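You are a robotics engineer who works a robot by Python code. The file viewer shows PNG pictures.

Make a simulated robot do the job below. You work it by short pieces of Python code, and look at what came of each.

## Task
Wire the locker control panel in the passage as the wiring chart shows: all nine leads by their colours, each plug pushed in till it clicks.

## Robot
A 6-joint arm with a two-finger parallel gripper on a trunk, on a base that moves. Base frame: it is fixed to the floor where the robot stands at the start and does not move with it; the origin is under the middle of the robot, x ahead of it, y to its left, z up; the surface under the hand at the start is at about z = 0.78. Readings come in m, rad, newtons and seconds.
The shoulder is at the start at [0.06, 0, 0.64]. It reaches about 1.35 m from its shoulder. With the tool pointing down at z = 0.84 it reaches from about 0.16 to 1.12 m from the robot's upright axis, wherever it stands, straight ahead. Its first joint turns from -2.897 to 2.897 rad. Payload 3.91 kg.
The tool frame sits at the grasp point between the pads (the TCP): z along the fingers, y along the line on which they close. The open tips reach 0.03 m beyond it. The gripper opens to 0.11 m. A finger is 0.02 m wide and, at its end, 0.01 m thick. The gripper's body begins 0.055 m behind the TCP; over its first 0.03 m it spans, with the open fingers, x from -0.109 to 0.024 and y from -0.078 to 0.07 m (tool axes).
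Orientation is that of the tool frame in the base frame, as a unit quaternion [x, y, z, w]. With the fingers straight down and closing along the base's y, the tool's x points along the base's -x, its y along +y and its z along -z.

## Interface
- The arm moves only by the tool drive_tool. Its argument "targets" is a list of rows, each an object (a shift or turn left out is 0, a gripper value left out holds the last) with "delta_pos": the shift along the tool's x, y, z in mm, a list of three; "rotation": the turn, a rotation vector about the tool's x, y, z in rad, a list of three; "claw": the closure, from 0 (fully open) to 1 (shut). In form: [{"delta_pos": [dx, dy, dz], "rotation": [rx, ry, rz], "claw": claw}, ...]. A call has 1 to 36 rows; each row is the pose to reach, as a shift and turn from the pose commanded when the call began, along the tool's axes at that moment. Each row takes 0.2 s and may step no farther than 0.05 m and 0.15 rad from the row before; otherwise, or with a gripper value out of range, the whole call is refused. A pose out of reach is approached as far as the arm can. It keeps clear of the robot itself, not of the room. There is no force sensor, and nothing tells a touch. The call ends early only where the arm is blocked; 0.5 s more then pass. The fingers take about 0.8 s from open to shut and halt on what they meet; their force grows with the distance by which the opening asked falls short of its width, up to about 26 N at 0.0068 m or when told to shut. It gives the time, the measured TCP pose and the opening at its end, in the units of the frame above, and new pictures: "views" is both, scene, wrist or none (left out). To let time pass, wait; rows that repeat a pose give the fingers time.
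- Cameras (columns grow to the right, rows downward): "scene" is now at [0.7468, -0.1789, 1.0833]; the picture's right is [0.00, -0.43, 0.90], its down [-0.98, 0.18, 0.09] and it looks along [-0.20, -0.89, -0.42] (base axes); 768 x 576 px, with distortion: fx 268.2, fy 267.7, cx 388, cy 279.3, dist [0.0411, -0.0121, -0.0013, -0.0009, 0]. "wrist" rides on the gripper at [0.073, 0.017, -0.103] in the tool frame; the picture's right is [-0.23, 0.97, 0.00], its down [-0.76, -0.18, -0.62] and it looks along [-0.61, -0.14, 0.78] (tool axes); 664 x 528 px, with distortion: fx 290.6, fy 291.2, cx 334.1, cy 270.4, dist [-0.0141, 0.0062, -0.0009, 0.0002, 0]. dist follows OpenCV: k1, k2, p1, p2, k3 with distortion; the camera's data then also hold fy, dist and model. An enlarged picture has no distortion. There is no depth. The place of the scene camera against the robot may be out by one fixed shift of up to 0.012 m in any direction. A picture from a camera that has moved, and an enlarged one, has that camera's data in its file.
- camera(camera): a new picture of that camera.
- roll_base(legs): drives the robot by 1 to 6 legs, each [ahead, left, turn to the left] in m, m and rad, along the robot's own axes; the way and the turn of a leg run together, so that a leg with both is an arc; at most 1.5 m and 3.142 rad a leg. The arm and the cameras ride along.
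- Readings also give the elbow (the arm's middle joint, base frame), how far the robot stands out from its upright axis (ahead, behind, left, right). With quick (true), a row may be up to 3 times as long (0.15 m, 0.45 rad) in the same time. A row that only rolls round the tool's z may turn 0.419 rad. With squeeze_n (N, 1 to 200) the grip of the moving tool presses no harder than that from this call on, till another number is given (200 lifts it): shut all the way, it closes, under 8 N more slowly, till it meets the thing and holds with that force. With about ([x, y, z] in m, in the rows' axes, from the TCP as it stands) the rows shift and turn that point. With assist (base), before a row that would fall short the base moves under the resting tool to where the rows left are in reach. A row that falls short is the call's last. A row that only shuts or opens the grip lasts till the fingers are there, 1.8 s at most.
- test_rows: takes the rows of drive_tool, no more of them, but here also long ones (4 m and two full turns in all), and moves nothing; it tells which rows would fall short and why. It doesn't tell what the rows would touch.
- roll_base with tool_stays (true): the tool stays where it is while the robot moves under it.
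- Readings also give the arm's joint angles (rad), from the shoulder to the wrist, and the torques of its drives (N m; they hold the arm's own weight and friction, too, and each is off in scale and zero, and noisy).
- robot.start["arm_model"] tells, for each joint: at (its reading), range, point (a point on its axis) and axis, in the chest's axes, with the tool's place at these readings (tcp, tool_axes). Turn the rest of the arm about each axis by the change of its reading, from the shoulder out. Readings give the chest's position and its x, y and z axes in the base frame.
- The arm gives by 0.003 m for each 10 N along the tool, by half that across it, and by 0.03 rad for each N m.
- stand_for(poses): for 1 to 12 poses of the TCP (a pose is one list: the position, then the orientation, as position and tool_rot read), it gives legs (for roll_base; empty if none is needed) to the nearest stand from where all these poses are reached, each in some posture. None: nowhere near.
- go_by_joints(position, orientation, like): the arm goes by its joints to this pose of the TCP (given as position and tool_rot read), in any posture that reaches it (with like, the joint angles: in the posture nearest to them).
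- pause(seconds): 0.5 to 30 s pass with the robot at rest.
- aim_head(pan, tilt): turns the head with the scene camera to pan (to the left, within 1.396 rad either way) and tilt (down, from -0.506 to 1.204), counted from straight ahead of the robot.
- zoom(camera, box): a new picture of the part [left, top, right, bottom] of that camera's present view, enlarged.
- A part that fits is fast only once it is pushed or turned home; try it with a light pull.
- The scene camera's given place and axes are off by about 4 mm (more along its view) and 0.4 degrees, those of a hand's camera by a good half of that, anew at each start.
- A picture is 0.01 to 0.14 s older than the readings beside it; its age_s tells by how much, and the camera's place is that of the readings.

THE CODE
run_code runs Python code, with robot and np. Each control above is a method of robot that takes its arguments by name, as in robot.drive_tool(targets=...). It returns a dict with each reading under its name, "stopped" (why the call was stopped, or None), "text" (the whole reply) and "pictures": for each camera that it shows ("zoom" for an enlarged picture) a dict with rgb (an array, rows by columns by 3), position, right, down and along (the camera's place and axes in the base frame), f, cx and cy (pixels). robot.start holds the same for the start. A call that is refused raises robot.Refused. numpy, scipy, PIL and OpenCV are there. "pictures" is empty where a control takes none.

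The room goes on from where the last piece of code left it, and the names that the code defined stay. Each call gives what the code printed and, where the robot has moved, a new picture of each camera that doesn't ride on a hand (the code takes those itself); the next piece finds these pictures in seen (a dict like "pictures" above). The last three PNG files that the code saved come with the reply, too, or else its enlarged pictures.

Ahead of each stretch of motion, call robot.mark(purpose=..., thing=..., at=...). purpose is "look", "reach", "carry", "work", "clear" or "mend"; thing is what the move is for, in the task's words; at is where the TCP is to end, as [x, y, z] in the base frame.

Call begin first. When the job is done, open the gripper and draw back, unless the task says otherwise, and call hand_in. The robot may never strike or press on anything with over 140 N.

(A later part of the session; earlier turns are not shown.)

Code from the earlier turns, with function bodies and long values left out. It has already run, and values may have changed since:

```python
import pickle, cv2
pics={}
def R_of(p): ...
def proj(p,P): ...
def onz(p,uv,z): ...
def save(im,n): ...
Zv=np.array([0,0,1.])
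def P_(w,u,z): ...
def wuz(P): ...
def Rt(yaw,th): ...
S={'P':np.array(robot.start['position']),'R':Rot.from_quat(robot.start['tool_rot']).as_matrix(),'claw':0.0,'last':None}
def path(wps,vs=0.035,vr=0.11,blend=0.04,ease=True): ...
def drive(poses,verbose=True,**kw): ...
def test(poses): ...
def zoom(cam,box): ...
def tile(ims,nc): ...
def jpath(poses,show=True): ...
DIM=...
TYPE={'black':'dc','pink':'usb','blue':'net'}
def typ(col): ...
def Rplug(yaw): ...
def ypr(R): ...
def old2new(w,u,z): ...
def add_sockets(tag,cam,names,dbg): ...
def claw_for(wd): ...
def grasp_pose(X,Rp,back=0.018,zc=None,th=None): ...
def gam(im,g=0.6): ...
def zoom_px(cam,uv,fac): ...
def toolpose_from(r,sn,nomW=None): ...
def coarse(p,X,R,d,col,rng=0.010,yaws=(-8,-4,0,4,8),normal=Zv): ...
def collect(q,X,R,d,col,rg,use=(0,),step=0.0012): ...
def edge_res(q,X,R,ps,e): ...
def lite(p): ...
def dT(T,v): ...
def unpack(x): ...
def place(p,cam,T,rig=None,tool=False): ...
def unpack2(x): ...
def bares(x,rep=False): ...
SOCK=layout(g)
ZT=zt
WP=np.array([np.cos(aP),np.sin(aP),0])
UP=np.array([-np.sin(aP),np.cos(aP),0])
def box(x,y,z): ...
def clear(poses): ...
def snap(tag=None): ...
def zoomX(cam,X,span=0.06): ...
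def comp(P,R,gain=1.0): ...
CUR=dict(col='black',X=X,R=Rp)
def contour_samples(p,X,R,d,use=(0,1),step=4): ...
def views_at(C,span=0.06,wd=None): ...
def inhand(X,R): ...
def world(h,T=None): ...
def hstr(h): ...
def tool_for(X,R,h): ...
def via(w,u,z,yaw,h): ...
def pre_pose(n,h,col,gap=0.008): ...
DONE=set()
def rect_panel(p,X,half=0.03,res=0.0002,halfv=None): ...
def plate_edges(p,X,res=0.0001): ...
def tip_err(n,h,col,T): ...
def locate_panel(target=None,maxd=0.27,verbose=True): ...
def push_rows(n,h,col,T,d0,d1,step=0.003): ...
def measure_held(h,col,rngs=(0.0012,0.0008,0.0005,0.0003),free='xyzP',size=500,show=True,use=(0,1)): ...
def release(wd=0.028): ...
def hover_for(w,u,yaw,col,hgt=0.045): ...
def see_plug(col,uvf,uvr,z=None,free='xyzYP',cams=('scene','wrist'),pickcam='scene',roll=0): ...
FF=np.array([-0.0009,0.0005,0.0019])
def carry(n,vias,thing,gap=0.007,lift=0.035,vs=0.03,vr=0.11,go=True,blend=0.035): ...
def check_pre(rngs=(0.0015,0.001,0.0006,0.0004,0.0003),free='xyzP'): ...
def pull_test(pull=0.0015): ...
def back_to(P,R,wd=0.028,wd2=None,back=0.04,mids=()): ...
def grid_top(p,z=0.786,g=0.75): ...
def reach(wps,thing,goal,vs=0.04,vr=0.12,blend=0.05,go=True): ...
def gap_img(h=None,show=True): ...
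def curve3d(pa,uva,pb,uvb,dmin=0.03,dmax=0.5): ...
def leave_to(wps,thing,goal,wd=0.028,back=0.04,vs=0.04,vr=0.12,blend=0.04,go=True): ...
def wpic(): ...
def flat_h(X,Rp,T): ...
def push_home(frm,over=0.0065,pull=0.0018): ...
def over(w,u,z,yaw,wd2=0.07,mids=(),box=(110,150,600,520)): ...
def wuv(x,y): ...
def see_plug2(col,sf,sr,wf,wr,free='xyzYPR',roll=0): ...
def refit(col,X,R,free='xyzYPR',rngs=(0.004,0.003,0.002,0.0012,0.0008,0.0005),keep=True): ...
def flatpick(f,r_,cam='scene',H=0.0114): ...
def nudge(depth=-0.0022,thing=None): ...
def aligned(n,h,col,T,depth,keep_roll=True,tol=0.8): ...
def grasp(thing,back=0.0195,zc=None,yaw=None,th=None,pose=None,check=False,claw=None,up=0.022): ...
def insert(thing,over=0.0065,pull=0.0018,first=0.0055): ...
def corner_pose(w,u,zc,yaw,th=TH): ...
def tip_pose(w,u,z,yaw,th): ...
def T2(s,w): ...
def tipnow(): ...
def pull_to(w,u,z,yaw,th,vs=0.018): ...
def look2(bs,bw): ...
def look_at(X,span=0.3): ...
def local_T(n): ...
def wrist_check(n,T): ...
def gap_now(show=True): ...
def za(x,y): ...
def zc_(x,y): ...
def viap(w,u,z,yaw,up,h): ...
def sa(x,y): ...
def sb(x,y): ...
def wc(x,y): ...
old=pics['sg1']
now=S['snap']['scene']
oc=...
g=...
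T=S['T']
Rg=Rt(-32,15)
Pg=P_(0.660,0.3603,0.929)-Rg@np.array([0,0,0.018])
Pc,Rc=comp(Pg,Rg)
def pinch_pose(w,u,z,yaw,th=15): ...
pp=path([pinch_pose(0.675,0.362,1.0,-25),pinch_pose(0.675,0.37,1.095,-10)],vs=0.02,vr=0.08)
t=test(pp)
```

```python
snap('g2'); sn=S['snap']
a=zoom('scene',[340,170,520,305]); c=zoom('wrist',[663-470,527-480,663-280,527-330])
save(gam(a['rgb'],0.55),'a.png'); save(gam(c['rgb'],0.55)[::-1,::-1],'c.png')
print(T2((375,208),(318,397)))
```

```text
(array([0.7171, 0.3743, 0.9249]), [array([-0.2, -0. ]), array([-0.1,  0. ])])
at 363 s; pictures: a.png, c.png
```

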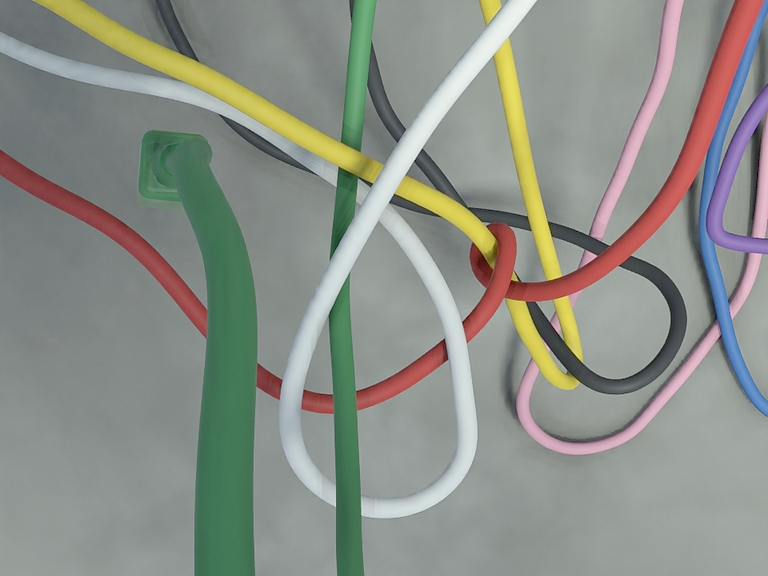

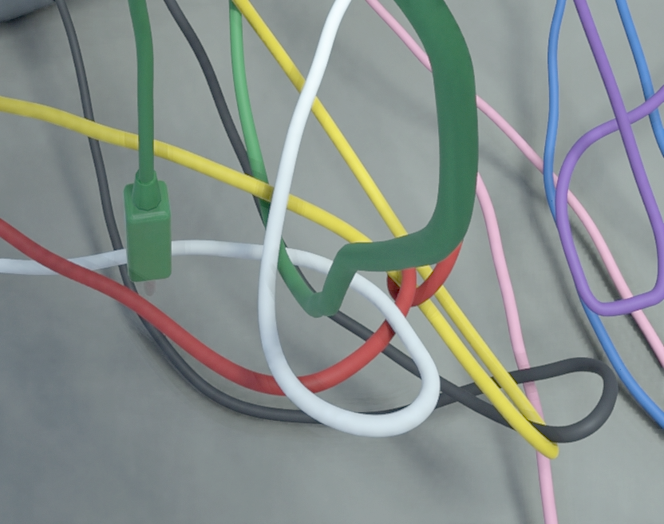

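```python
hd=np.array([np.cos(np.radians(58)),np.sin(np.radians(58))]); tip=np.array([0.66,0.52])
arc=[]
for ang in(12,32,52,70,83):
    a=np.radians(ang); xy=tip-hd*0.204*np.sin(a); arc.append(pinch_pose(xy[0],xy[1],ZT+0.204*np.cos(a)-0.002,52,15+ang*0.15))
pp=path([pinch_pose(0.61,0.385,1.078,5),pinch_pose(0.615,0.455,1.03,35)]+arc,vs=0.024,vr=0.09,blend=0.025); jpath(pp); clear(pp); t=test(pp); print(t)
print([wuz(a[0]) for a in arc])
if t.startswith('every'):
    robot.mark(purpose='carry',thing='green lead, its plug out of the tangle',at=arc[-1][0].tolist())
    r=drive(pp); print(r['joint torques']); snap(); wpic()
```

```text
rows 24 end q [-0.1  -0.07  2.17  0.31  0.62 -0.61] margin [2.62 1.39 0.4  2.55 0.57 2.3 ] max step [0.02 0.04 0.06 0.03 0.06 0.1 ] min|q6| 0.62
clear mm: {'fingers': {'table': 8}}
every row is in reach
[array([0.6343, 0.4799, 0.9954]), array([0.599 , 0.4235, 0.9686]), array([0.5705, 0.3782, 0.9208]), array([0.5536, 0.3513, 0.8647]), array([0.5476, 0.3417, 0.8195])]
t 368.6 wuz [0.5452 0.3417 0.8203] err mm [-2.4 -0.   0.8] rot err [0.0004 0.0054 0.0027] width 0.0028 q [-0.096, -0.086, 0.0, 2.173, 0.314, 0.634, -0.614]
[-0.81, -19.6, 0.33, -18.36, 0.33, -0.62, -0.18]
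at 369 s; pictures: scene, w.png
```

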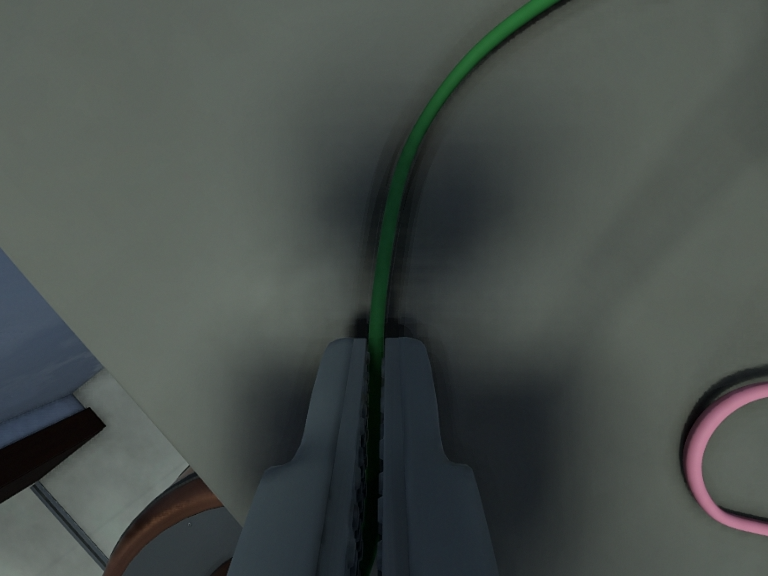

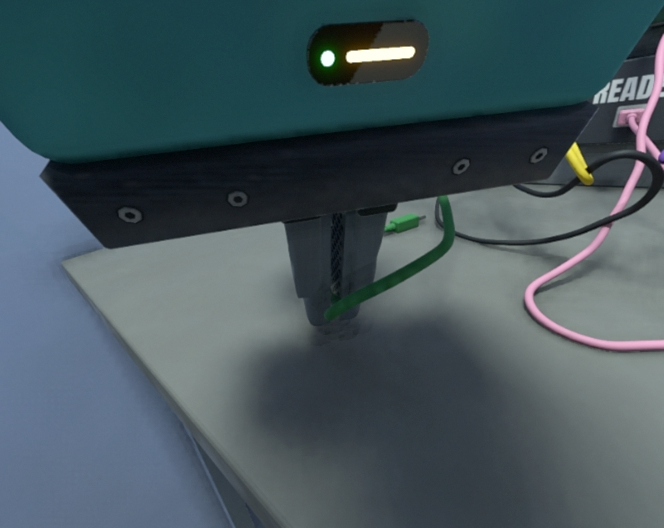

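```python
sn=S['snap']; z=zoom('wrist',[663-470,527-260,663-370,527-180]); save(gam(z['rgb'],0.55)[::-1,::-1],'c.png')
a,b=onz(sn['wrist'],[wuv(416,220),wuv(393,226)],ZT+0.0057); print(wuz(a),wuz(b),np.linalg.norm(a-b)); v=wuz(a-b); print(np.degrees(np.arctan2(v[1],v[0])))
print([wuz(onz(sn['scene'],p,ZT+0.002))[:2] for p in [(385,250),(410,150),(470,65),(550,2)]])
```

```text
[0.7164 0.3821 0.7864] [0.6928 0.3939 0.7864] 0.0263553855268437
-26.482081490682162
[array([0.5746, 0.3762]), array([0.5991, 0.3951]), array([0.6274, 0.403 ]), array([0.6552, 0.4022])]
at 369 s; pictures: c.png
```

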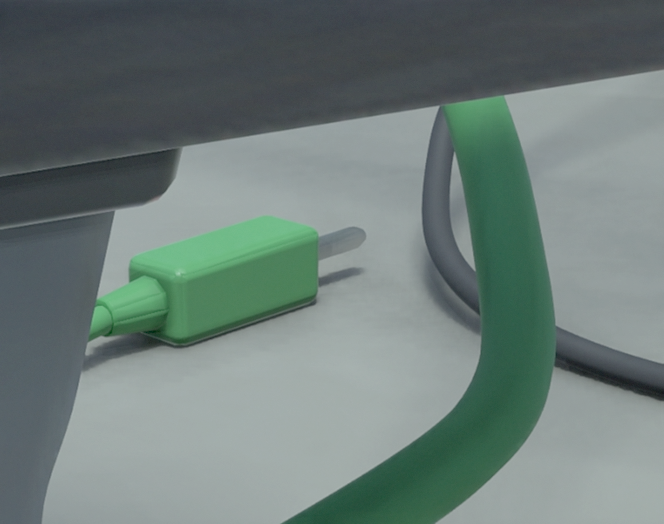

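```python
P1,R1=pinch_pose(0.515,0.375,0.895,35,30)
pp=path([(P1,R1)],vs=0.018,vr=0.08); jpath(pp); clear(pp); t=test(pp); print(t)
if t.startswith('every'):
    robot.mark(purpose='carry',thing='green lead, its plug out of the tangle',at=P1.tolist())
    r=drive(pp); print(r['joint torques']); snap(); wpic()
```

```text
rows 8 end q [-0.25 -0.18  2.1  -0.04  0.7   0.07] margin [2.62 1.29 0.4  2.58 1.31 2.44] max step [0.02 0.02 0.01 0.05 0.02 0.1 ] min|q6| 0.63
clear mm: {'fingers': {'table': 14}}
every row is in reach
t 370.6 wuz [0.5058 0.3692 0.9117] err mm [-1.8 -0.6  1.1] rot err [ 0.0043 -0.0037  0.0051] width 0.0028 q [-0.248, -0.194, 0.0, 2.107, -0.037, 0.7, 0.07]
[-0.05, -15.05, 0.81, -20.02, 0.09, -0.85, -0.05]
at 371 s; pictures: scene, w.png
```

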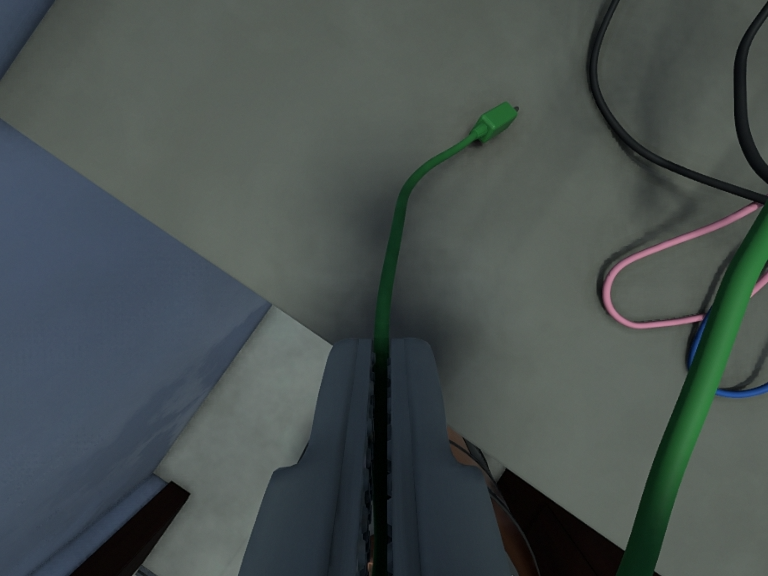

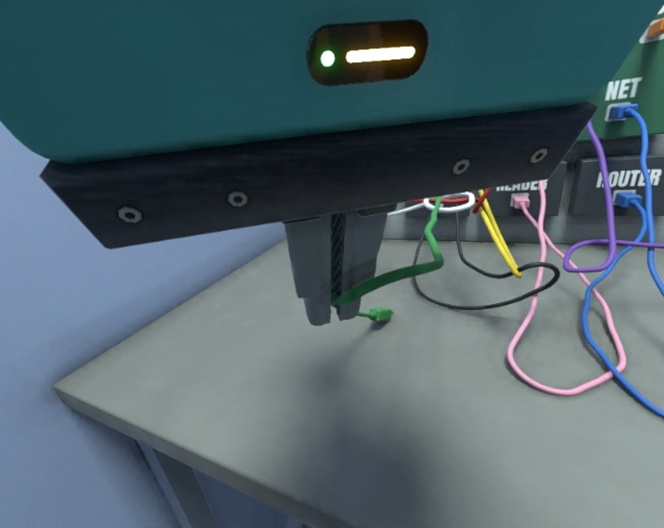

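```python
sn=S['snap']
X,R=see_plug2('green',(511,110),(486,130),wuv(390,313),wuv(373,315))
print(T2((405,190),(335,312)) if False else '')
print('white loop front',wuz(onz(sn['wrist'],wuv(452,210),0.885)))
```

```text
picks [0.6745 0.3866 0.7803] [0.6418 0.3938 0.7986] 0.038123481057280174 [array([ 0.9, -0.1]), array([ 0.4, -0.2])] [array([-2.6,  0.2]), array([-1.3,  0.6])]
green front [0.6645 0.3876 0.7876] ypr [-16.33  26.09  -5.07] centre above table 13.01 score 0.098

white loop front [0.72   0.3281 0.885 ]
at 371 s; pictures: a.png
```

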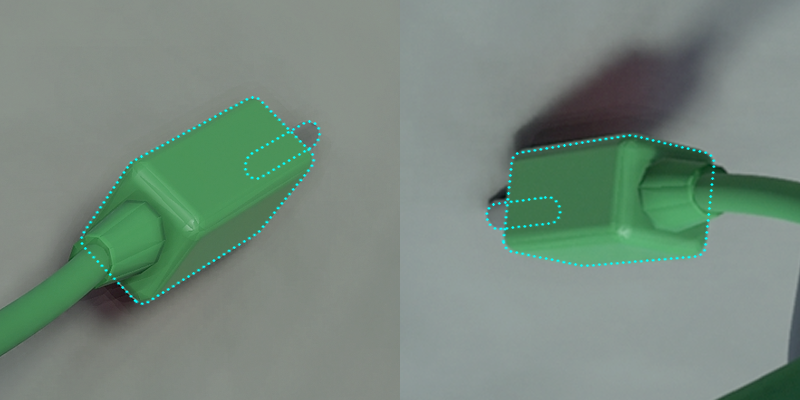

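```python
P1,R1=pinch_pose(0.505,0.348,0.815,28,22)
pp=path([(P1,R1)],vs=0.02,vr=0.08); jpath(pp); clear(pp); t=test(pp); print(t)
if t.startswith('every'):
    robot.mark(purpose='carry',thing='green lead, its plug out of the tangle',at=P1.tolist())
    r=drive(pp)
    P2,R2=pinch_pose(0.53,0.375,0.94,15,25)
    robot.mark(purpose='clear',thing='green lead',at=P2.tolist()); release(0.02)
    pp=path([(S['P']+P_(0.006,0.004,0.05),S['R']),(P2,R2,claw_for(0.026))],vs=0.028,vr=0.1); jpath(pp)
    r=drive(pp); snap(); wpic()
```

```text
rows 6 end q [-0.23 -0.13  2.19 -0.09  0.71  0.21] margin [2.62 1.29 0.38 2.77 1.29 2.79] max step [0.   0.02 0.02 0.01 0.   0.03] min|q6| 0.7
clear mm: {'fingers': {'table': 19}}
every row is in reach
t 372.3 wuz [0.4976 0.3448 0.834 ] err mm [-1.5  0.   2.3] rot err [ 0.0033  0.0031 -0.0023] width 0.0028 q [-0.232, -0.145, 0.0, 2.189, -0.082, 0.717, 0.211]
rows 6 end q [-0.29 -0.14  1.96 -0.23  0.93  0.54] margin [2.57 1.32 0.4  2.64 1.07 2.46] max step [0.02 0.01 0.05 0.05 0.05 0.11] min|q6| 0.74
t 374.9 wuz [0.5196 0.3725 0.9587] err mm [-3.  -0.6  2.4] rot err [0.0028 0.0004 0.0012] width 0.0259 q [-0.291, -0.15, 0.0, 1.965, -0.223, 0.937, 0.541]
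at 375 s; pictures: scene, w.png
```

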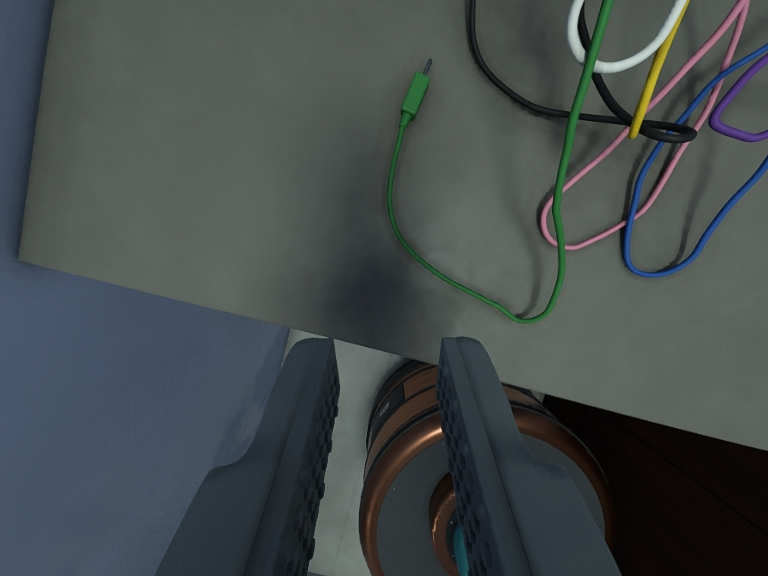

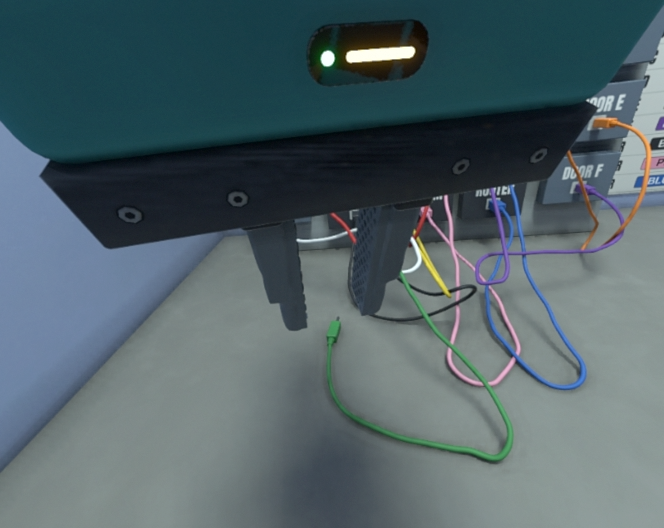

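```python
X,R=see_plug('green',(422,75),(408,111))
sn=S['snap']
print(np.round(curve3d(sn['scene'],[(575,45),(600,66),(640,57),(670,22)],sn['wrist'],[wuv(*p) for p in [(385,268),(400,274),(412,270),(419,258),(415,242)]],dmin=0.08,dmax=0.35),3))
print(np.round(curve3d(sn['scene'],[(604,20),(585,80),(568,145),(558,210),(560,275)],sn['wrist'],[wuv(*p) for p in [(398,268),(412,297),(440,335),(470,368),(497,400),(511,430),(505,452)]],dmin=0.08,dmax=0.35),3))
```

```text
med|e| mm [0.077, 0.057] n [178, 131] {}
green front [0.6926 0.3923 0.7865] ypr [-9.28 -0.42 -0.  ] centre above table 5.72
[[0.673 0.326 0.867 0.06 ]
 [0.667 0.313 0.868 0.044]
 [0.667 0.303 0.878 0.06 ]
 [0.678 0.298 0.882 0.034]]
[[0.691 0.314 0.862 2.78 ]
 [0.658 0.318 0.871 0.064]
 [0.632 0.315 0.868 0.044]
 [0.61  0.297 0.844 0.008]
 [0.568 0.331 0.919 0.039]]
at 375 s; pictures: a.png
```

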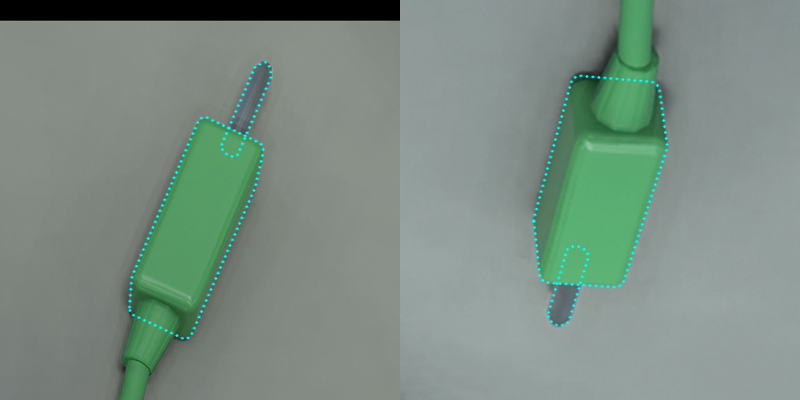

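```python
Ph,Rh,Pg=hover_for(0.6926,0.3923,-10,'green',0.033); Ph=Ph-Rplug(-10)[:,0]*0.025
r=reach([(P_(0.575,0.405,0.885),Rt(-4,42)),(Ph,Rh,claw_for(0.028))],'green lead plug',Pg,vs=0.03,vr=0.11,blend=0.03); wpic()
```

```text
rows 8 end q [-0.34  0.09  2.02 -1.02  0.75  1.61] margin [2.49 1.34 0.53 1.84 1.11 1.39] max step [0.02 0.04 0.02 0.15 0.06 0.21] min|q6| 0.75
clear mm: {}
every row is in reach
t 377.6 wuz [0.6326 0.4032 0.8444] err mm [-1.8  0.7  2. ] rot err [ 0.0047  0.0001 -0.0018] width 0.0282 q [-0.34, 0.079, 0.0, 2.03, -1.021, 0.756, 1.613]
at 378 s; pictures: scene, w.png
```

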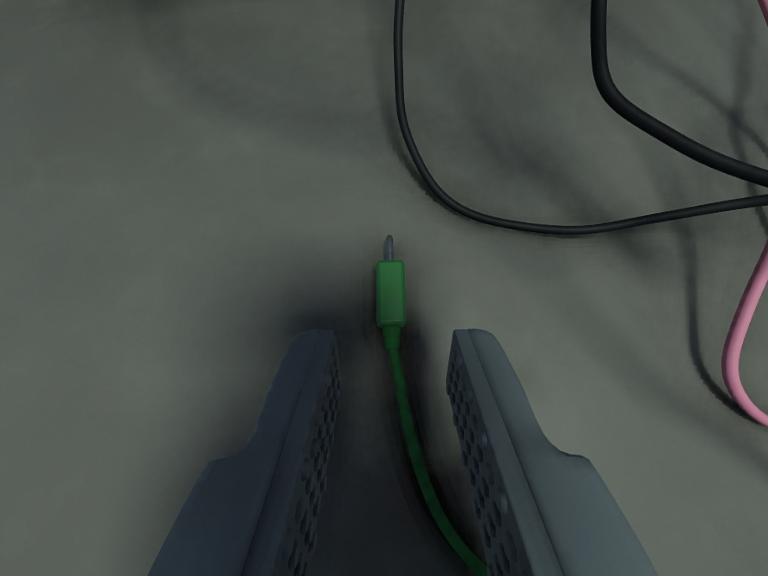

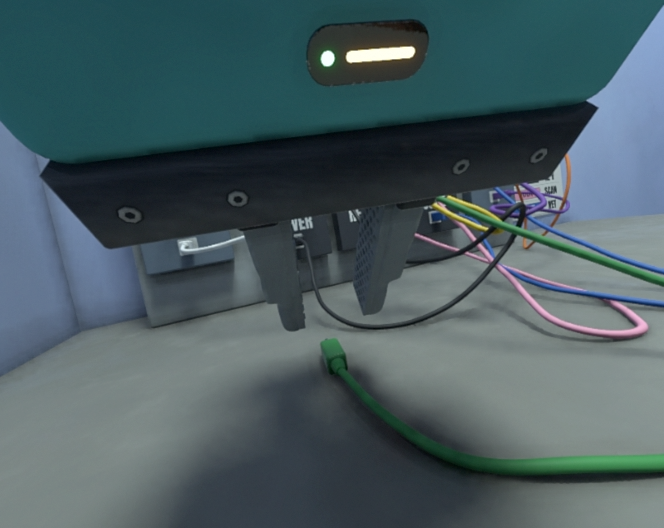

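```python
X,R=see_plug('green',(390,263),(391,321))
if abs(((X-R[:,0]*0.0137)[2]-ZT)-0.0055)<0.001:
    h=grasp('green lead plug',check=True,up=0.013,back=0.02); wpic()
```

```text
med|e| mm [0.119, 0.059] n [159, 105] {}
green front [0.6939 0.3932 0.7861] ypr [-9.11  0.27  0.  ] centre above table 5.53
clear mm: {'fingers': {'table': 0}, 'cam': {'table': 28}}
t 379.3 wuz [0.6586 0.3982 0.8114] err mm [-1.8 -0.1  3.2] rot err [ 0.0046  0.0037 -0.0025] width 0.0111 q [-0.304, 0.131, 0.0, 2.035, -1.077, 0.689, 1.649]
expected in hand mm [-6.27  0.   42.74]  ypr [-0.    0.04 -0.  ] width 0.0111 W 0.0114
  med|e| mm [0.126, 0.058] n [88, 37] {}
in hand mm [-6.88  0.03 41.22]  ypr [ 0.   -0.36  0.  ]
at 379 s; pictures: scene, a.png, w.png
```

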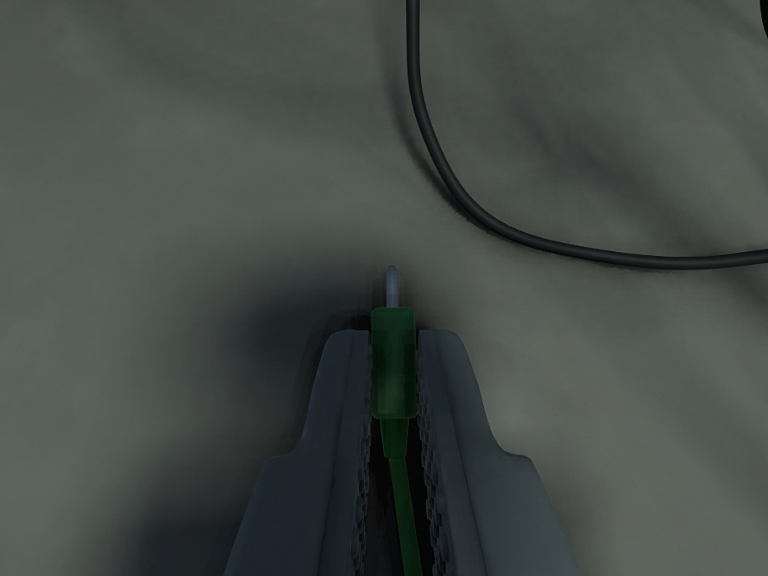

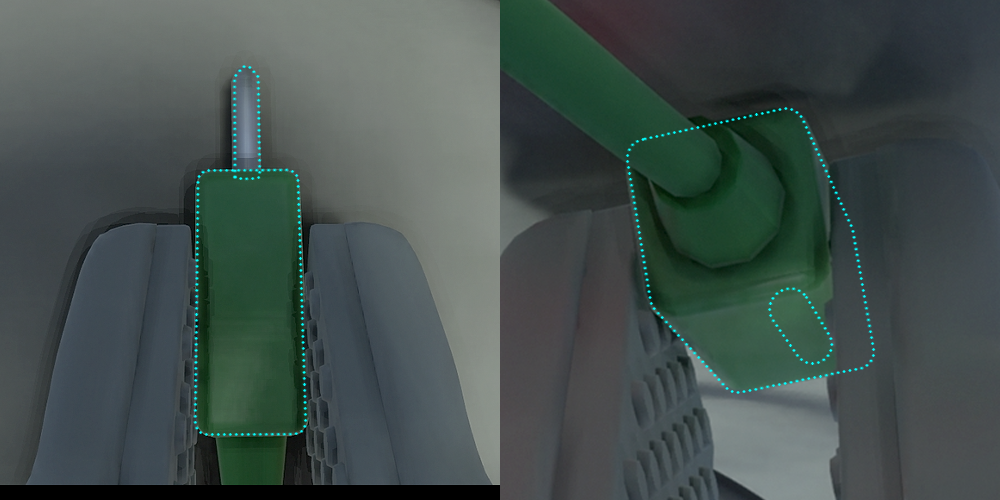

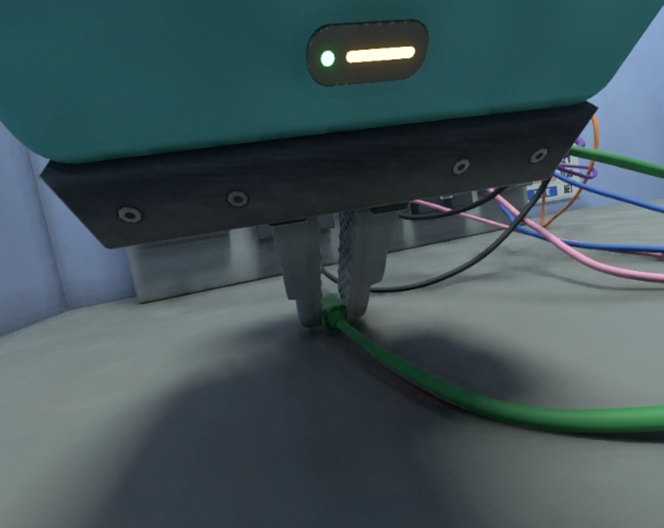

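```python
Pp,Rpp=pre_pose('D',h,'green',0.007); Pp=Pp-P_(*FF)
pp=path([via(0.665,0.398,0.815,-9,h),via(0.61,0.405,0.90,-8,h),via(0.60,0.35,1.09,-5,h),via(0.69,0.15,1.125,0,h)],vs=0.032,vr=0.1,blend=0.04); jpath(pp); clear(pp); t=test(pp); print(t)
if t.startswith('every'):
    robot.mark(purpose='carry',thing='green lead plug to DOOR D',at=Pp.tolist())
    r=drive(pp); print(r['joint torques']); snap(); wpic()
```

```text
rows 20 end q [ 0.14 -0.2   1.75 -0.27  0.82  0.38] margin [2.46 1.25 0.53 1.8  1.   1.37] max step [0.07 0.04 0.04 0.07 0.04 0.1 ] min|q6| 0.71
clear mm: {'fingers': {'table': 10}}
every row is in reach
t 383.8 wuz [0.6548 0.148  1.1502] err mm [-0.5 -2.   1.9] rot err [ 0.0019 -0.005   0.0002] width 0.011 q [0.145, -0.216, 0.0, 1.756, -0.267, 0.815, 0.374]
[0.74, -12.28, 0.43, -20.62, -0.26, -1.04, -0.08]
at 384 s; pictures: scene, w.png
```

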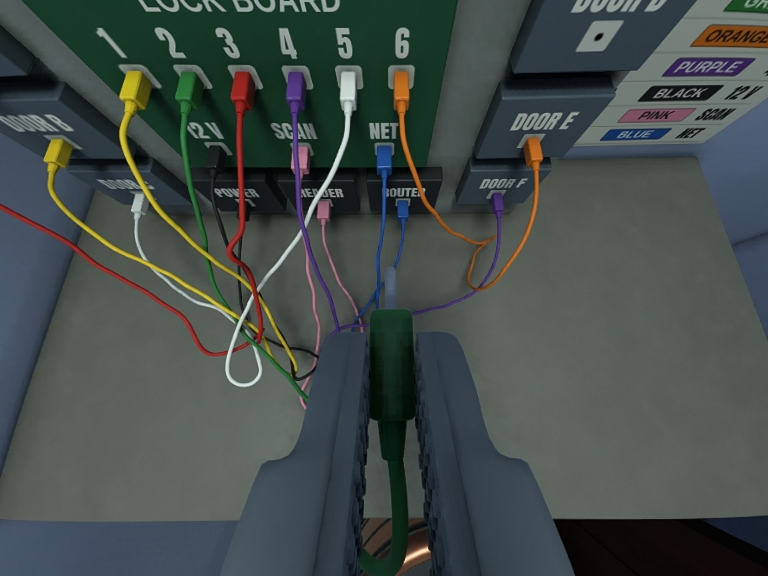

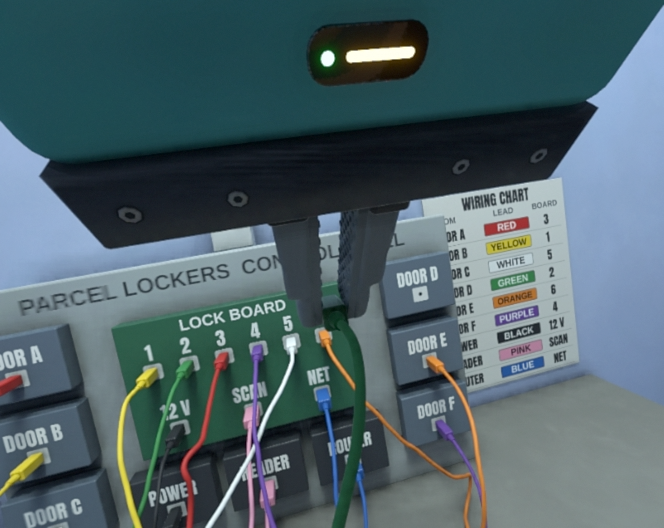

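```python
pp=path([via(0.80,0.02,1.08,0,h),(Pp-WP*0.022,Rpp),(Pp,Rpp)],vs=0.028,vr=0.1,blend=0.03); jpath(pp); clear(pp); t=test(pp); print(t)
if t.startswith('every'):
    robot.mark(purpose='carry',thing='green lead plug to DOOR D',at=Pp.tolist())
    r=drive(pp); print(r['joint torques']); snap(); wpic(); CUR['n']='D'; check_pre()
    Tl=local_T('D'); tip_err('D',CUR['h'],'green',Tl); wrist_check('D',CUR['T'])
```

```text
rows 11 end q [ 0.45  0.08  1.58  0.05  0.67 -0.07] margin [2.41 1.27 0.81 2.61 1.2  2.66] max step [0.05 0.04 0.03 0.04 0.03 0.06] min|q6| 0.67
clear mm: {'fingers': {'panel': 26}, 'head': {'panel': 21}}
every row is in reach
t 387.4 wuz [ 0.8422 -0.0026  1.0848] err mm [-1.1 -1.1  0.2] rot err [ 0.0034 -0.0029 -0.001 ] width 0.011 q [0.457, 0.066, 0.0, 1.588, 0.058, 0.67, -0.072]
[-0.15, -31.09, -0.47, -20.92, 0.15, -0.95, -0.26]
  med|e| mm [0.124, 0.06] n [88, 38] {}
in hand mm [-6.9  -0.03 41.28]  ypr [ 0.   -0.84 -0.  ]
   scene D off [-0.75 -1.33] size 21.48 19.39 q 1.0 ok
  pose corr mm [0.5  0.74 0.13] mrad [ 0.1 -0.1  0.3] n 1 max res 0.1
  tip to socket mm (in, left, up) [-6.24 -0.96 -0.26] ypr [-0.07 -0.57  0.21]
  local corr mm [0.34 0.76 0.54] size 21.49 19.39 q 1.0
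  tip to socket mm (in, left, up) [-6.41 -0.96  0.14] ypr [-0.09 -0.56  0.2 ]
at 388 s; pictures: scene, w.png, a.png, b.png
```

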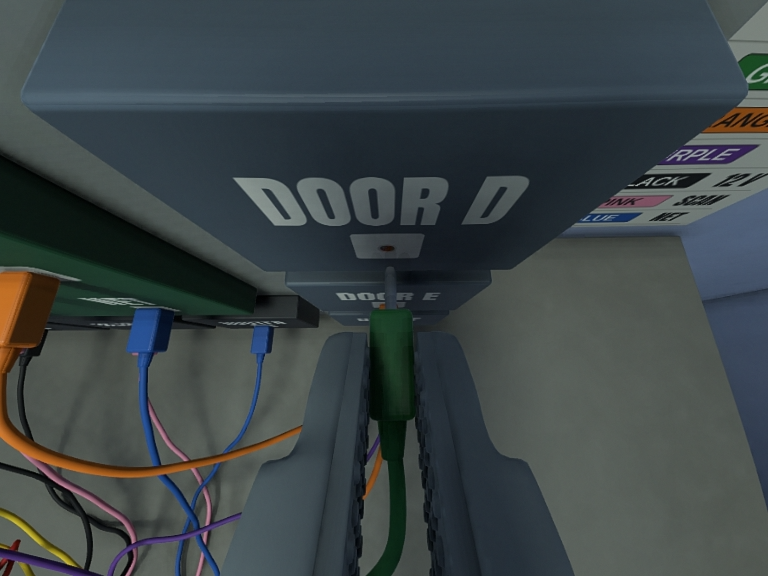

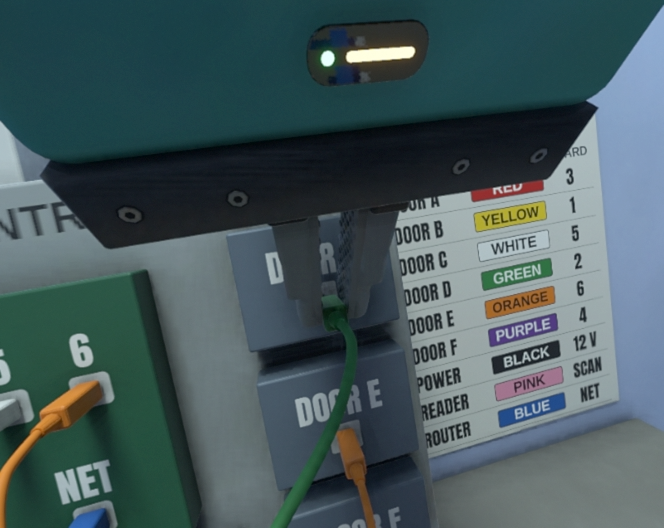

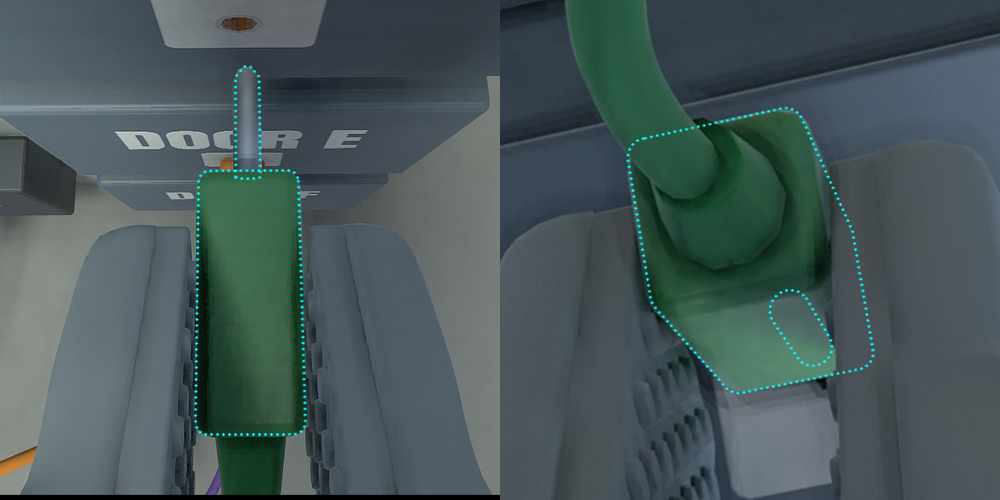

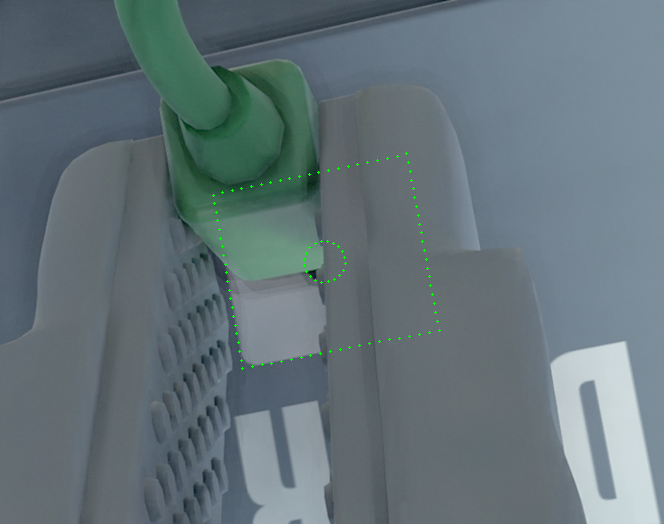

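```python
CUR['T']=(CUR['T'][0]+P_(-0.0001,0,0.0002),CUR['T'][1]); CUR['corr']=CUR['T'][0]-S['T'][0]
print(insert('green plug into DOOR D',pull=0.0022)); wpic()
```

```text
t 388.7 wuz [ 0.8521 -0.002   1.0868] err mm [-3.  -1.5  2.1] rot err [ 0.0037 -0.0047 -0.0009] width 0.011 q [0.456, 0.084, 0.0, 1.566, 0.051, 0.674, -0.065]
  depth by reading mm 2.92
  med|e| mm [0.088, 0.052] n [44, 38] {}
in hand mm [-6.89  0.01 41.22]  ypr [ 0.   -0.82 -0.  ]
  pose corr mm [0.44 0.77 0.07] mrad [ 0.1 -0.1  0.3] n 1 max res 0.2
  tip to socket mm (in, left, up) [4.19 0.02 0.36] ypr [-0.14 -0.54  0.25]
  GAP mm 9.81 torques [-1.13, -29.0, -0.46, -21.02, 0.0, -1.48, -0.26]
  face ahead of the plug body, mm (left, right): [[0.65, -1.75], [1.75, -0.45]]
t 389.9 wuz [ 0.8635 -0.0007  1.0867] err mm [-6.2 -0.2  2. ] rot err [ 0.0028  0.0126 -0.0021] width 0.011 q [0.454, 0.106, 0.0, 1.536, 0.045, 0.696, -0.059]
  med|e| mm [0.094, 0.038] n [43, 38] {}
in hand mm [-6.86 -0.03 41.18]  ypr [ 0.   -0.91 -0.  ]
  pose corr mm [0. 0. 0.] mrad [0. 0. 0.] n 0 max res None
  tip to socket mm (in, left, up) [13.88  0.5   0.38] ypr [-0.14  0.17  0.21]
  GAP mm 0.12 torques [-1.75, -25.71, -0.29, -25.59, 0.42, -4.82, -0.23]
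  face ahead of the plug body, mm (left, right): [[0.2], [0.2]]
t 390.7 wuz [ 0.8627 -0.0017  1.0858] err mm [ 1.8 -1.2  1.1] rot err [ 0.0033 -0.0074 -0.0037] width 0.011 q [0.454, 0.098, 0.0, 1.552, 0.047, 0.667, -0.061]
  med|e| mm [0.092, 0.049] n [43, 38] {}
in hand mm [-6.86 -0.03 41.16]  ypr [ 0.   -0.83 -0.  ]
  pose corr mm [0. 0. 0.] mrad [0. 0. 0.] n 0 max res None
  tip to socket mm (in, left, up) [14.03 -0.06 -0.  ] ypr [-0.21 -0.9   0.22]
  GAP mm -0.03 torques [-0.8, -30.57, 0.07, -18.29, 0.37, 0.68, -0.16]
  face ahead of the plug body, mm (left, right): [[0.2], [0.2]]
DONE D
True
at 391 s; pictures: scene, g.png, w.png
```

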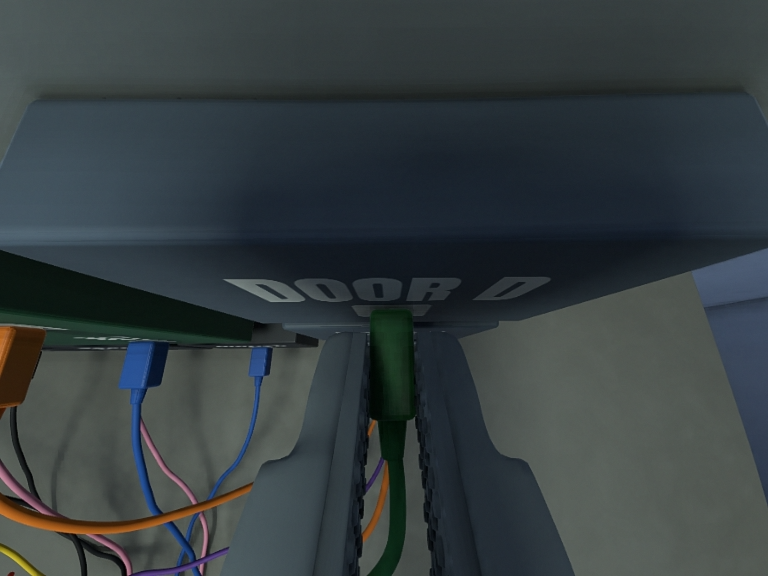

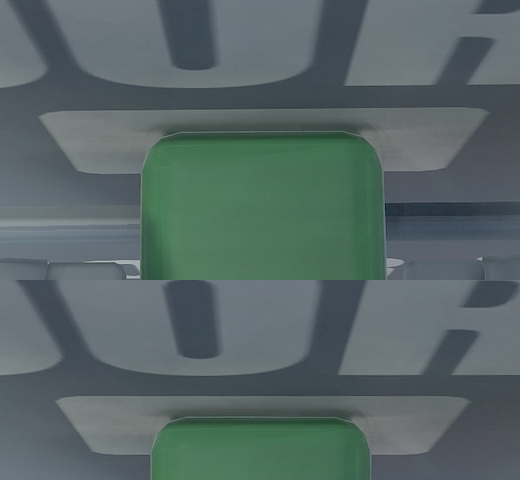

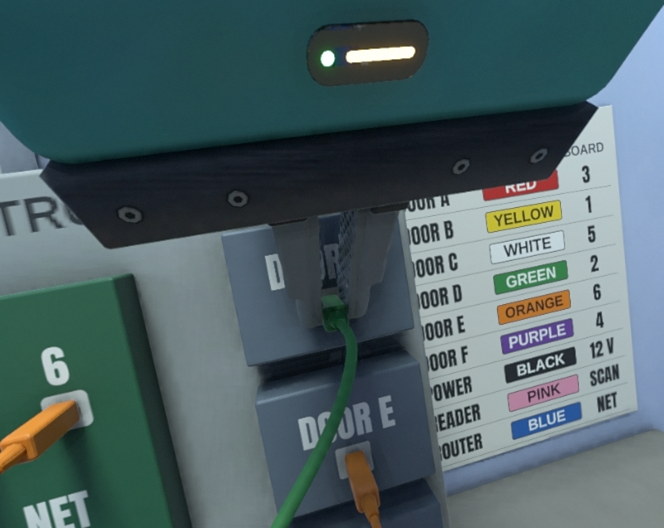

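```python
for (w,u,z,th) in [(0.70,0.26,1.16,55),(0.70,0.26,1.16,62),(0.68,0.26,1.16,60),(0.72,0.26,1.18,55)]:
    T=(P_(w,u,z),Rt(0,th)); q=place(lite(S['snap']['scene']),'scene',T); uv=np.array([proj(q,X) for X in SOCK.values()]); print((w,u,z,th),uv.min(0).round(),uv.max(0).round())
print(sorted(DONE),len(DONE), TYPE)
```

```text
(0.7, 0.26, 1.16, 55) [ 94. 144.] [723. 268.]
(0.7, 0.26, 1.16, 62) [114. 178.] [700. 297.]
(0.68, 0.26, 1.16, 60) [121. 153.] [692. 277.]
(0.72, 0.26, 1.18, 55) [107. 182.] [708. 286.]
['1', '12V', '2', '3', '4', '5', '6', 'A', 'B', 'C', 'D', 'E', 'F', 'NET', 'POWER', 'READER', 'ROUTER', 'SCAN'] 18 {'black': 'dc', 'pink': 'usb', 'blue': 'net'}
at 391 s; pictures: none, as the robot has not moved
```

```python
r=back_to(P_(0.70,0.26,1.16),Rt(0,60),wd=0.028,wd2=0.11,mids=[(P_(0.745,0.06,1.155),Rt(0,51),claw_for(0.05))]); snap('end'); wpic()
```

```text
rows 11 end q [-0.05 -0.12  1.72 -0.69  0.66  0.82] margin [2.41 1.34 0.84 2.18 1.3  2.18] max step [0.07 0.05 0.04 0.12 0.03 0.13] min|q6| 0.64
clear mm: {}
t 394.3 wuz [0.6988 0.2601 1.1616] err mm [-1.2  0.1  1.6] rot err [-0.     -0.0018 -0.0001] width 0.1103 q [-0.054, -0.127, 0.0, 1.723, -0.688, 0.665, 0.82]
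at 394 s; pictures: scene, w.png
```

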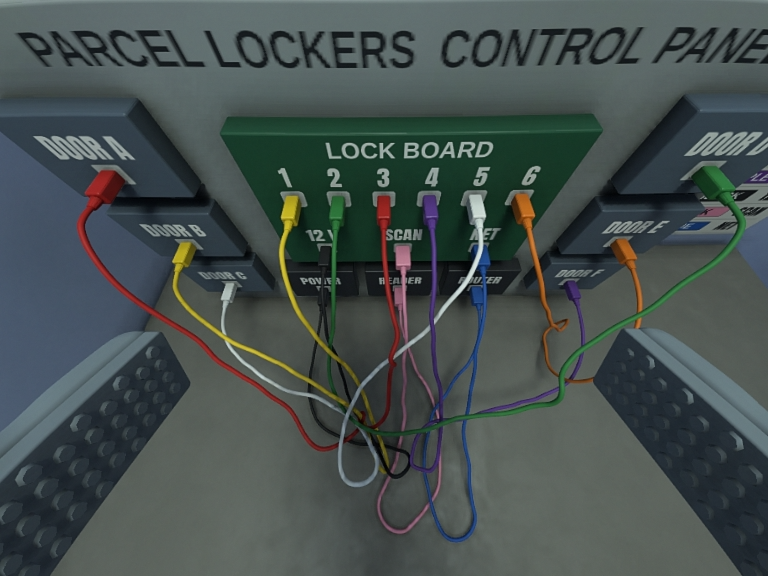

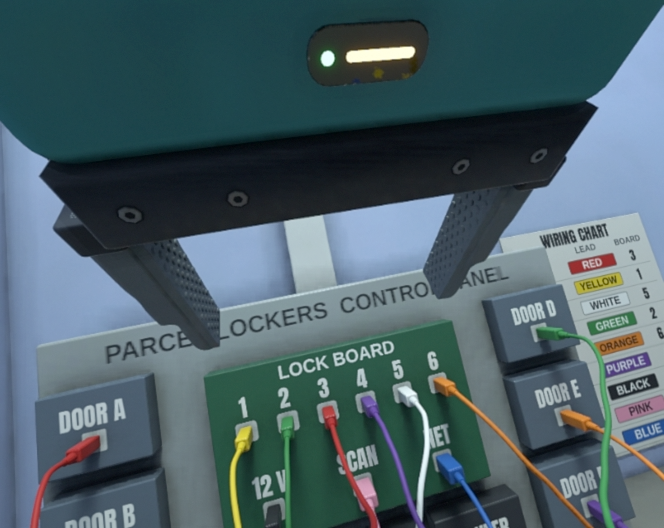

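```python
COL={'A':'red','3':'red','B':'yellow','1':'yellow','C':'white','5':'white','D':'green','2':'green','E':'orange','6':'orange','F':'purple','4':'purple','POWER':'black','12V':'black','READER':'pink','SCAN':'pink','ROUTER':'blue','NET':'blue'}
def chk(n,cam='scene',half=0.027,size=400):
    d=DIM[typ(COL[n])]; Cc=SOCK[n]-WP*0.011; v=zoomX(cam,Cc,0.04)
    c=proj(v,Cc); dist=(Cc-v['position'])@R_of(v)[:,2]; hp=half*v['f']/dist; s=size/(2*hp)
    M=np.array([[s,0,size/2-s*c[0]],[0,s,size/2-s*c[1]]]); im=cv2.warpAffine(gam(v['rgb'],0.6),M,(size,size),flags=cv2.INTER_CUBIC)
    def dot(X,colr):
        p=M@np.r_[proj(v,X),1]; cv2.circle(im,(int(round(p[0])),int(round(p[1]))),1,colr,-1)
    for a in np.linspace(-1,1,7):
        dot(SOCK[n]+UP*d['W']/2*a*0.8+Zv*d['H']/2-WP*0.0004,(0,255,255)); dot(SOCK[n]+UP*d['W']/2*a*0.8+Zv*d['H']/2-WP*(d['L']+0.0002),(0,255,255))
        dot(SOCK[n]+UP*0.009*a+Zv*0.0096,(255,0,255))
    cv2.putText(im,n,(5,20),0,0.7,(255,255,255),2); return im
save(tile([chk(n) for n in ['1','2','3','4','5','6']],3),'a.png')
save(tile([chk(n) for n in ['A','B','C','D','E','F']],3),'b.png')
save(tile([chk(n) for n in ['12V','SCAN','NET','POWER','READER','ROUTER']],3),'c.png')
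```

```text
at 394 s; pictures: a.png, b.png, c.png
```

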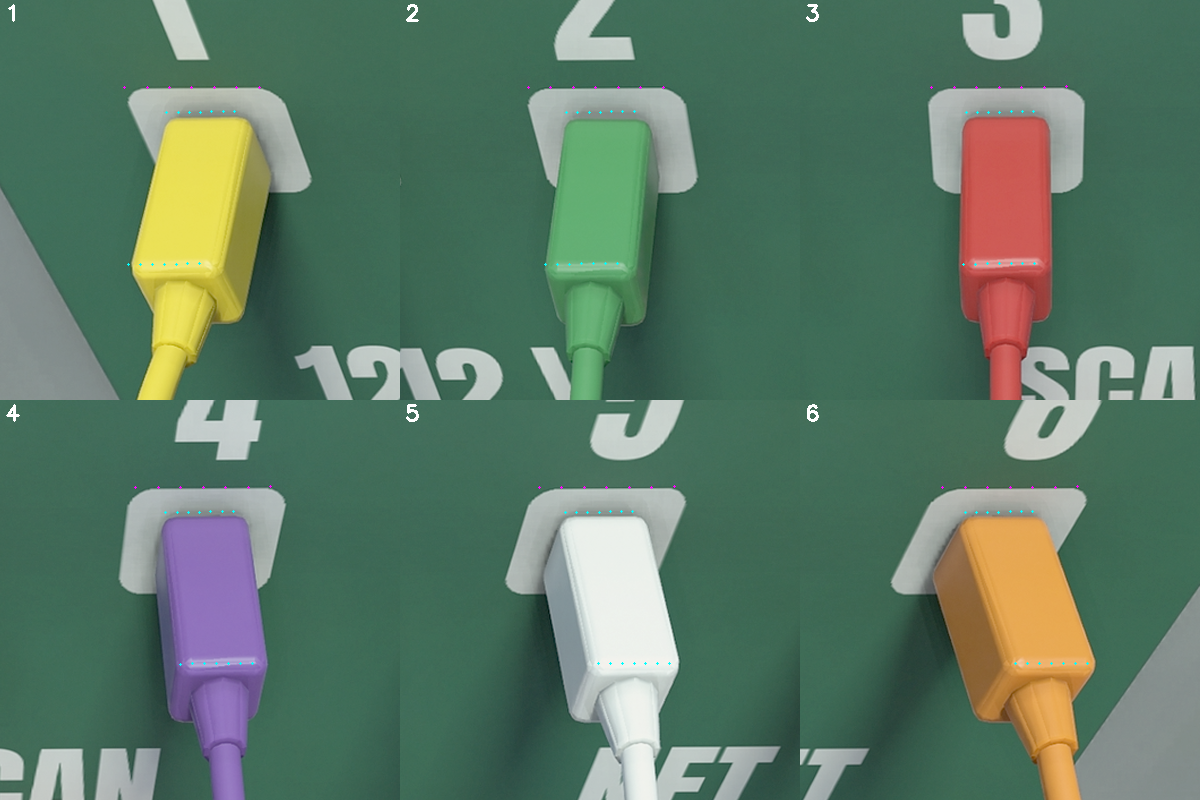

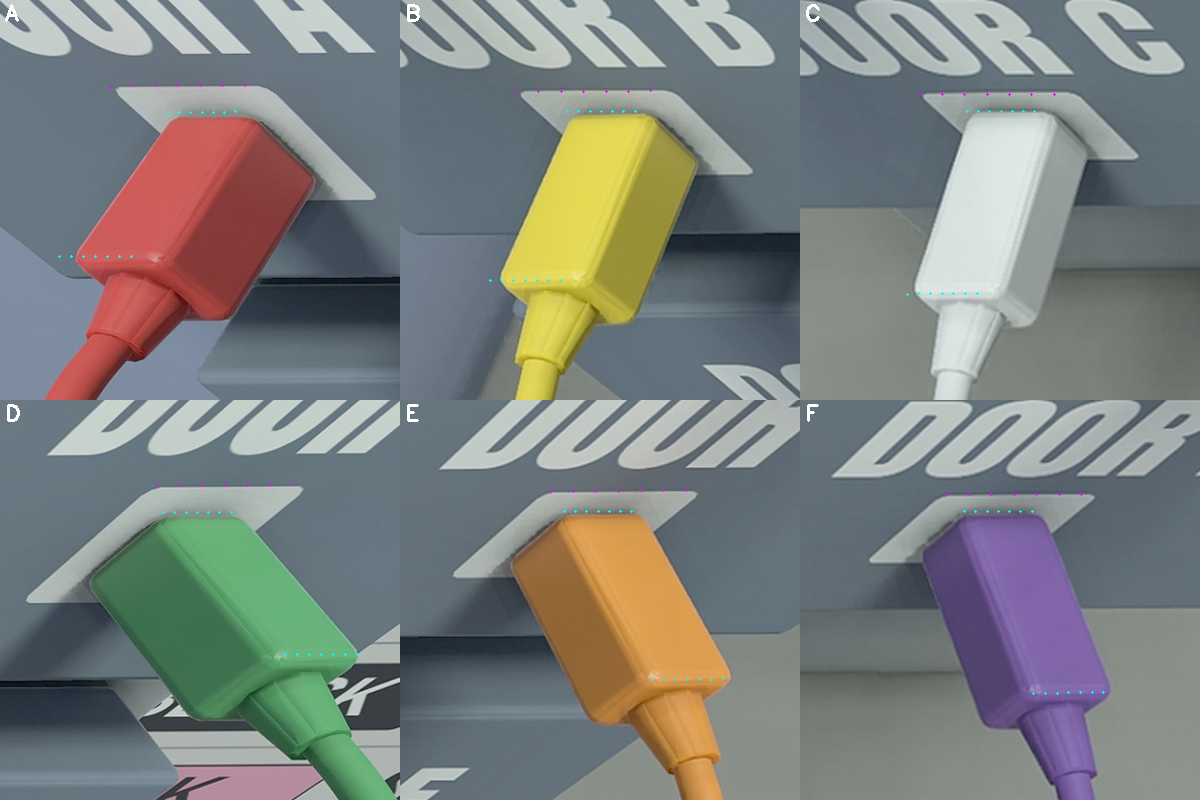

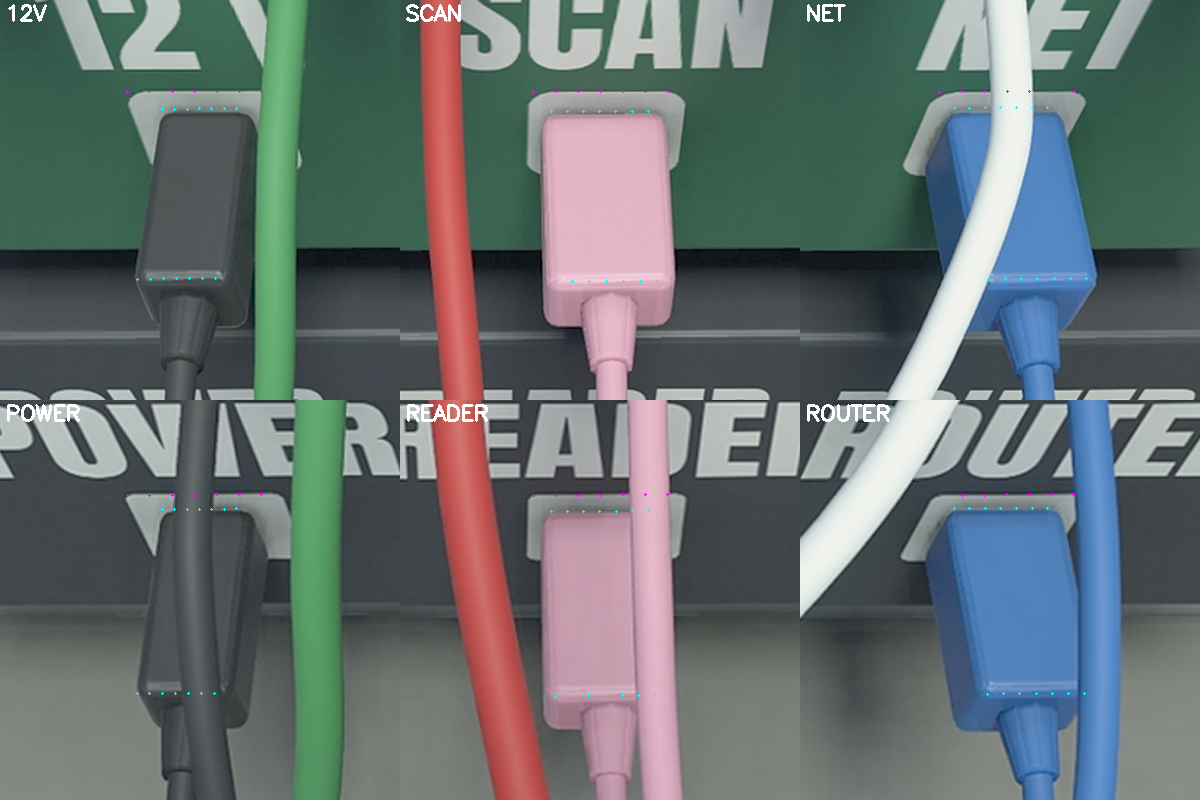

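```python
before={n:chk(n) for n in COL}
r=robot.pause(seconds=2); S['last']=r; snap()
out={}
for n in COL:
    a=cv2.cvtColor(before[n],cv2.COLOR_RGB2GRAY).astype(np.float32)[100:330,110:300]; b=cv2.cvtColor(chk(n),cv2.COLOR_RGB2GRAY).astype(np.float32)[100:330,110:300]
    (dx,dy),_=cv2.phaseCorrelate(a,b,cv2.createHanningWindow(a.shape[::-1],cv2.CV_32F)); out[n]=round(float(np.hypot(dx,dy))*0.135,2)
print('shift mm',out, r['width'])
```

```text
shift mm {'A': 1.24, '3': 0.88, 'B': 1.18, '1': 0.97, 'C': 1.46, '5': 1.69, 'D': 0.78, '2': 0.87, 'E': 0.31, '6': 0.84, 'F': 0.29, '4': 0.86, 'POWER': 0.38, '12V': 0.24, 'READER': 0.21, 'SCAN': 0.06, 'ROUTER': 2.17, 'NET': 0.19} 0.1103
at 396 s; pictures: scene, 1518_zoom.png, 1519_zoom.png, 1520_zoom.png
```

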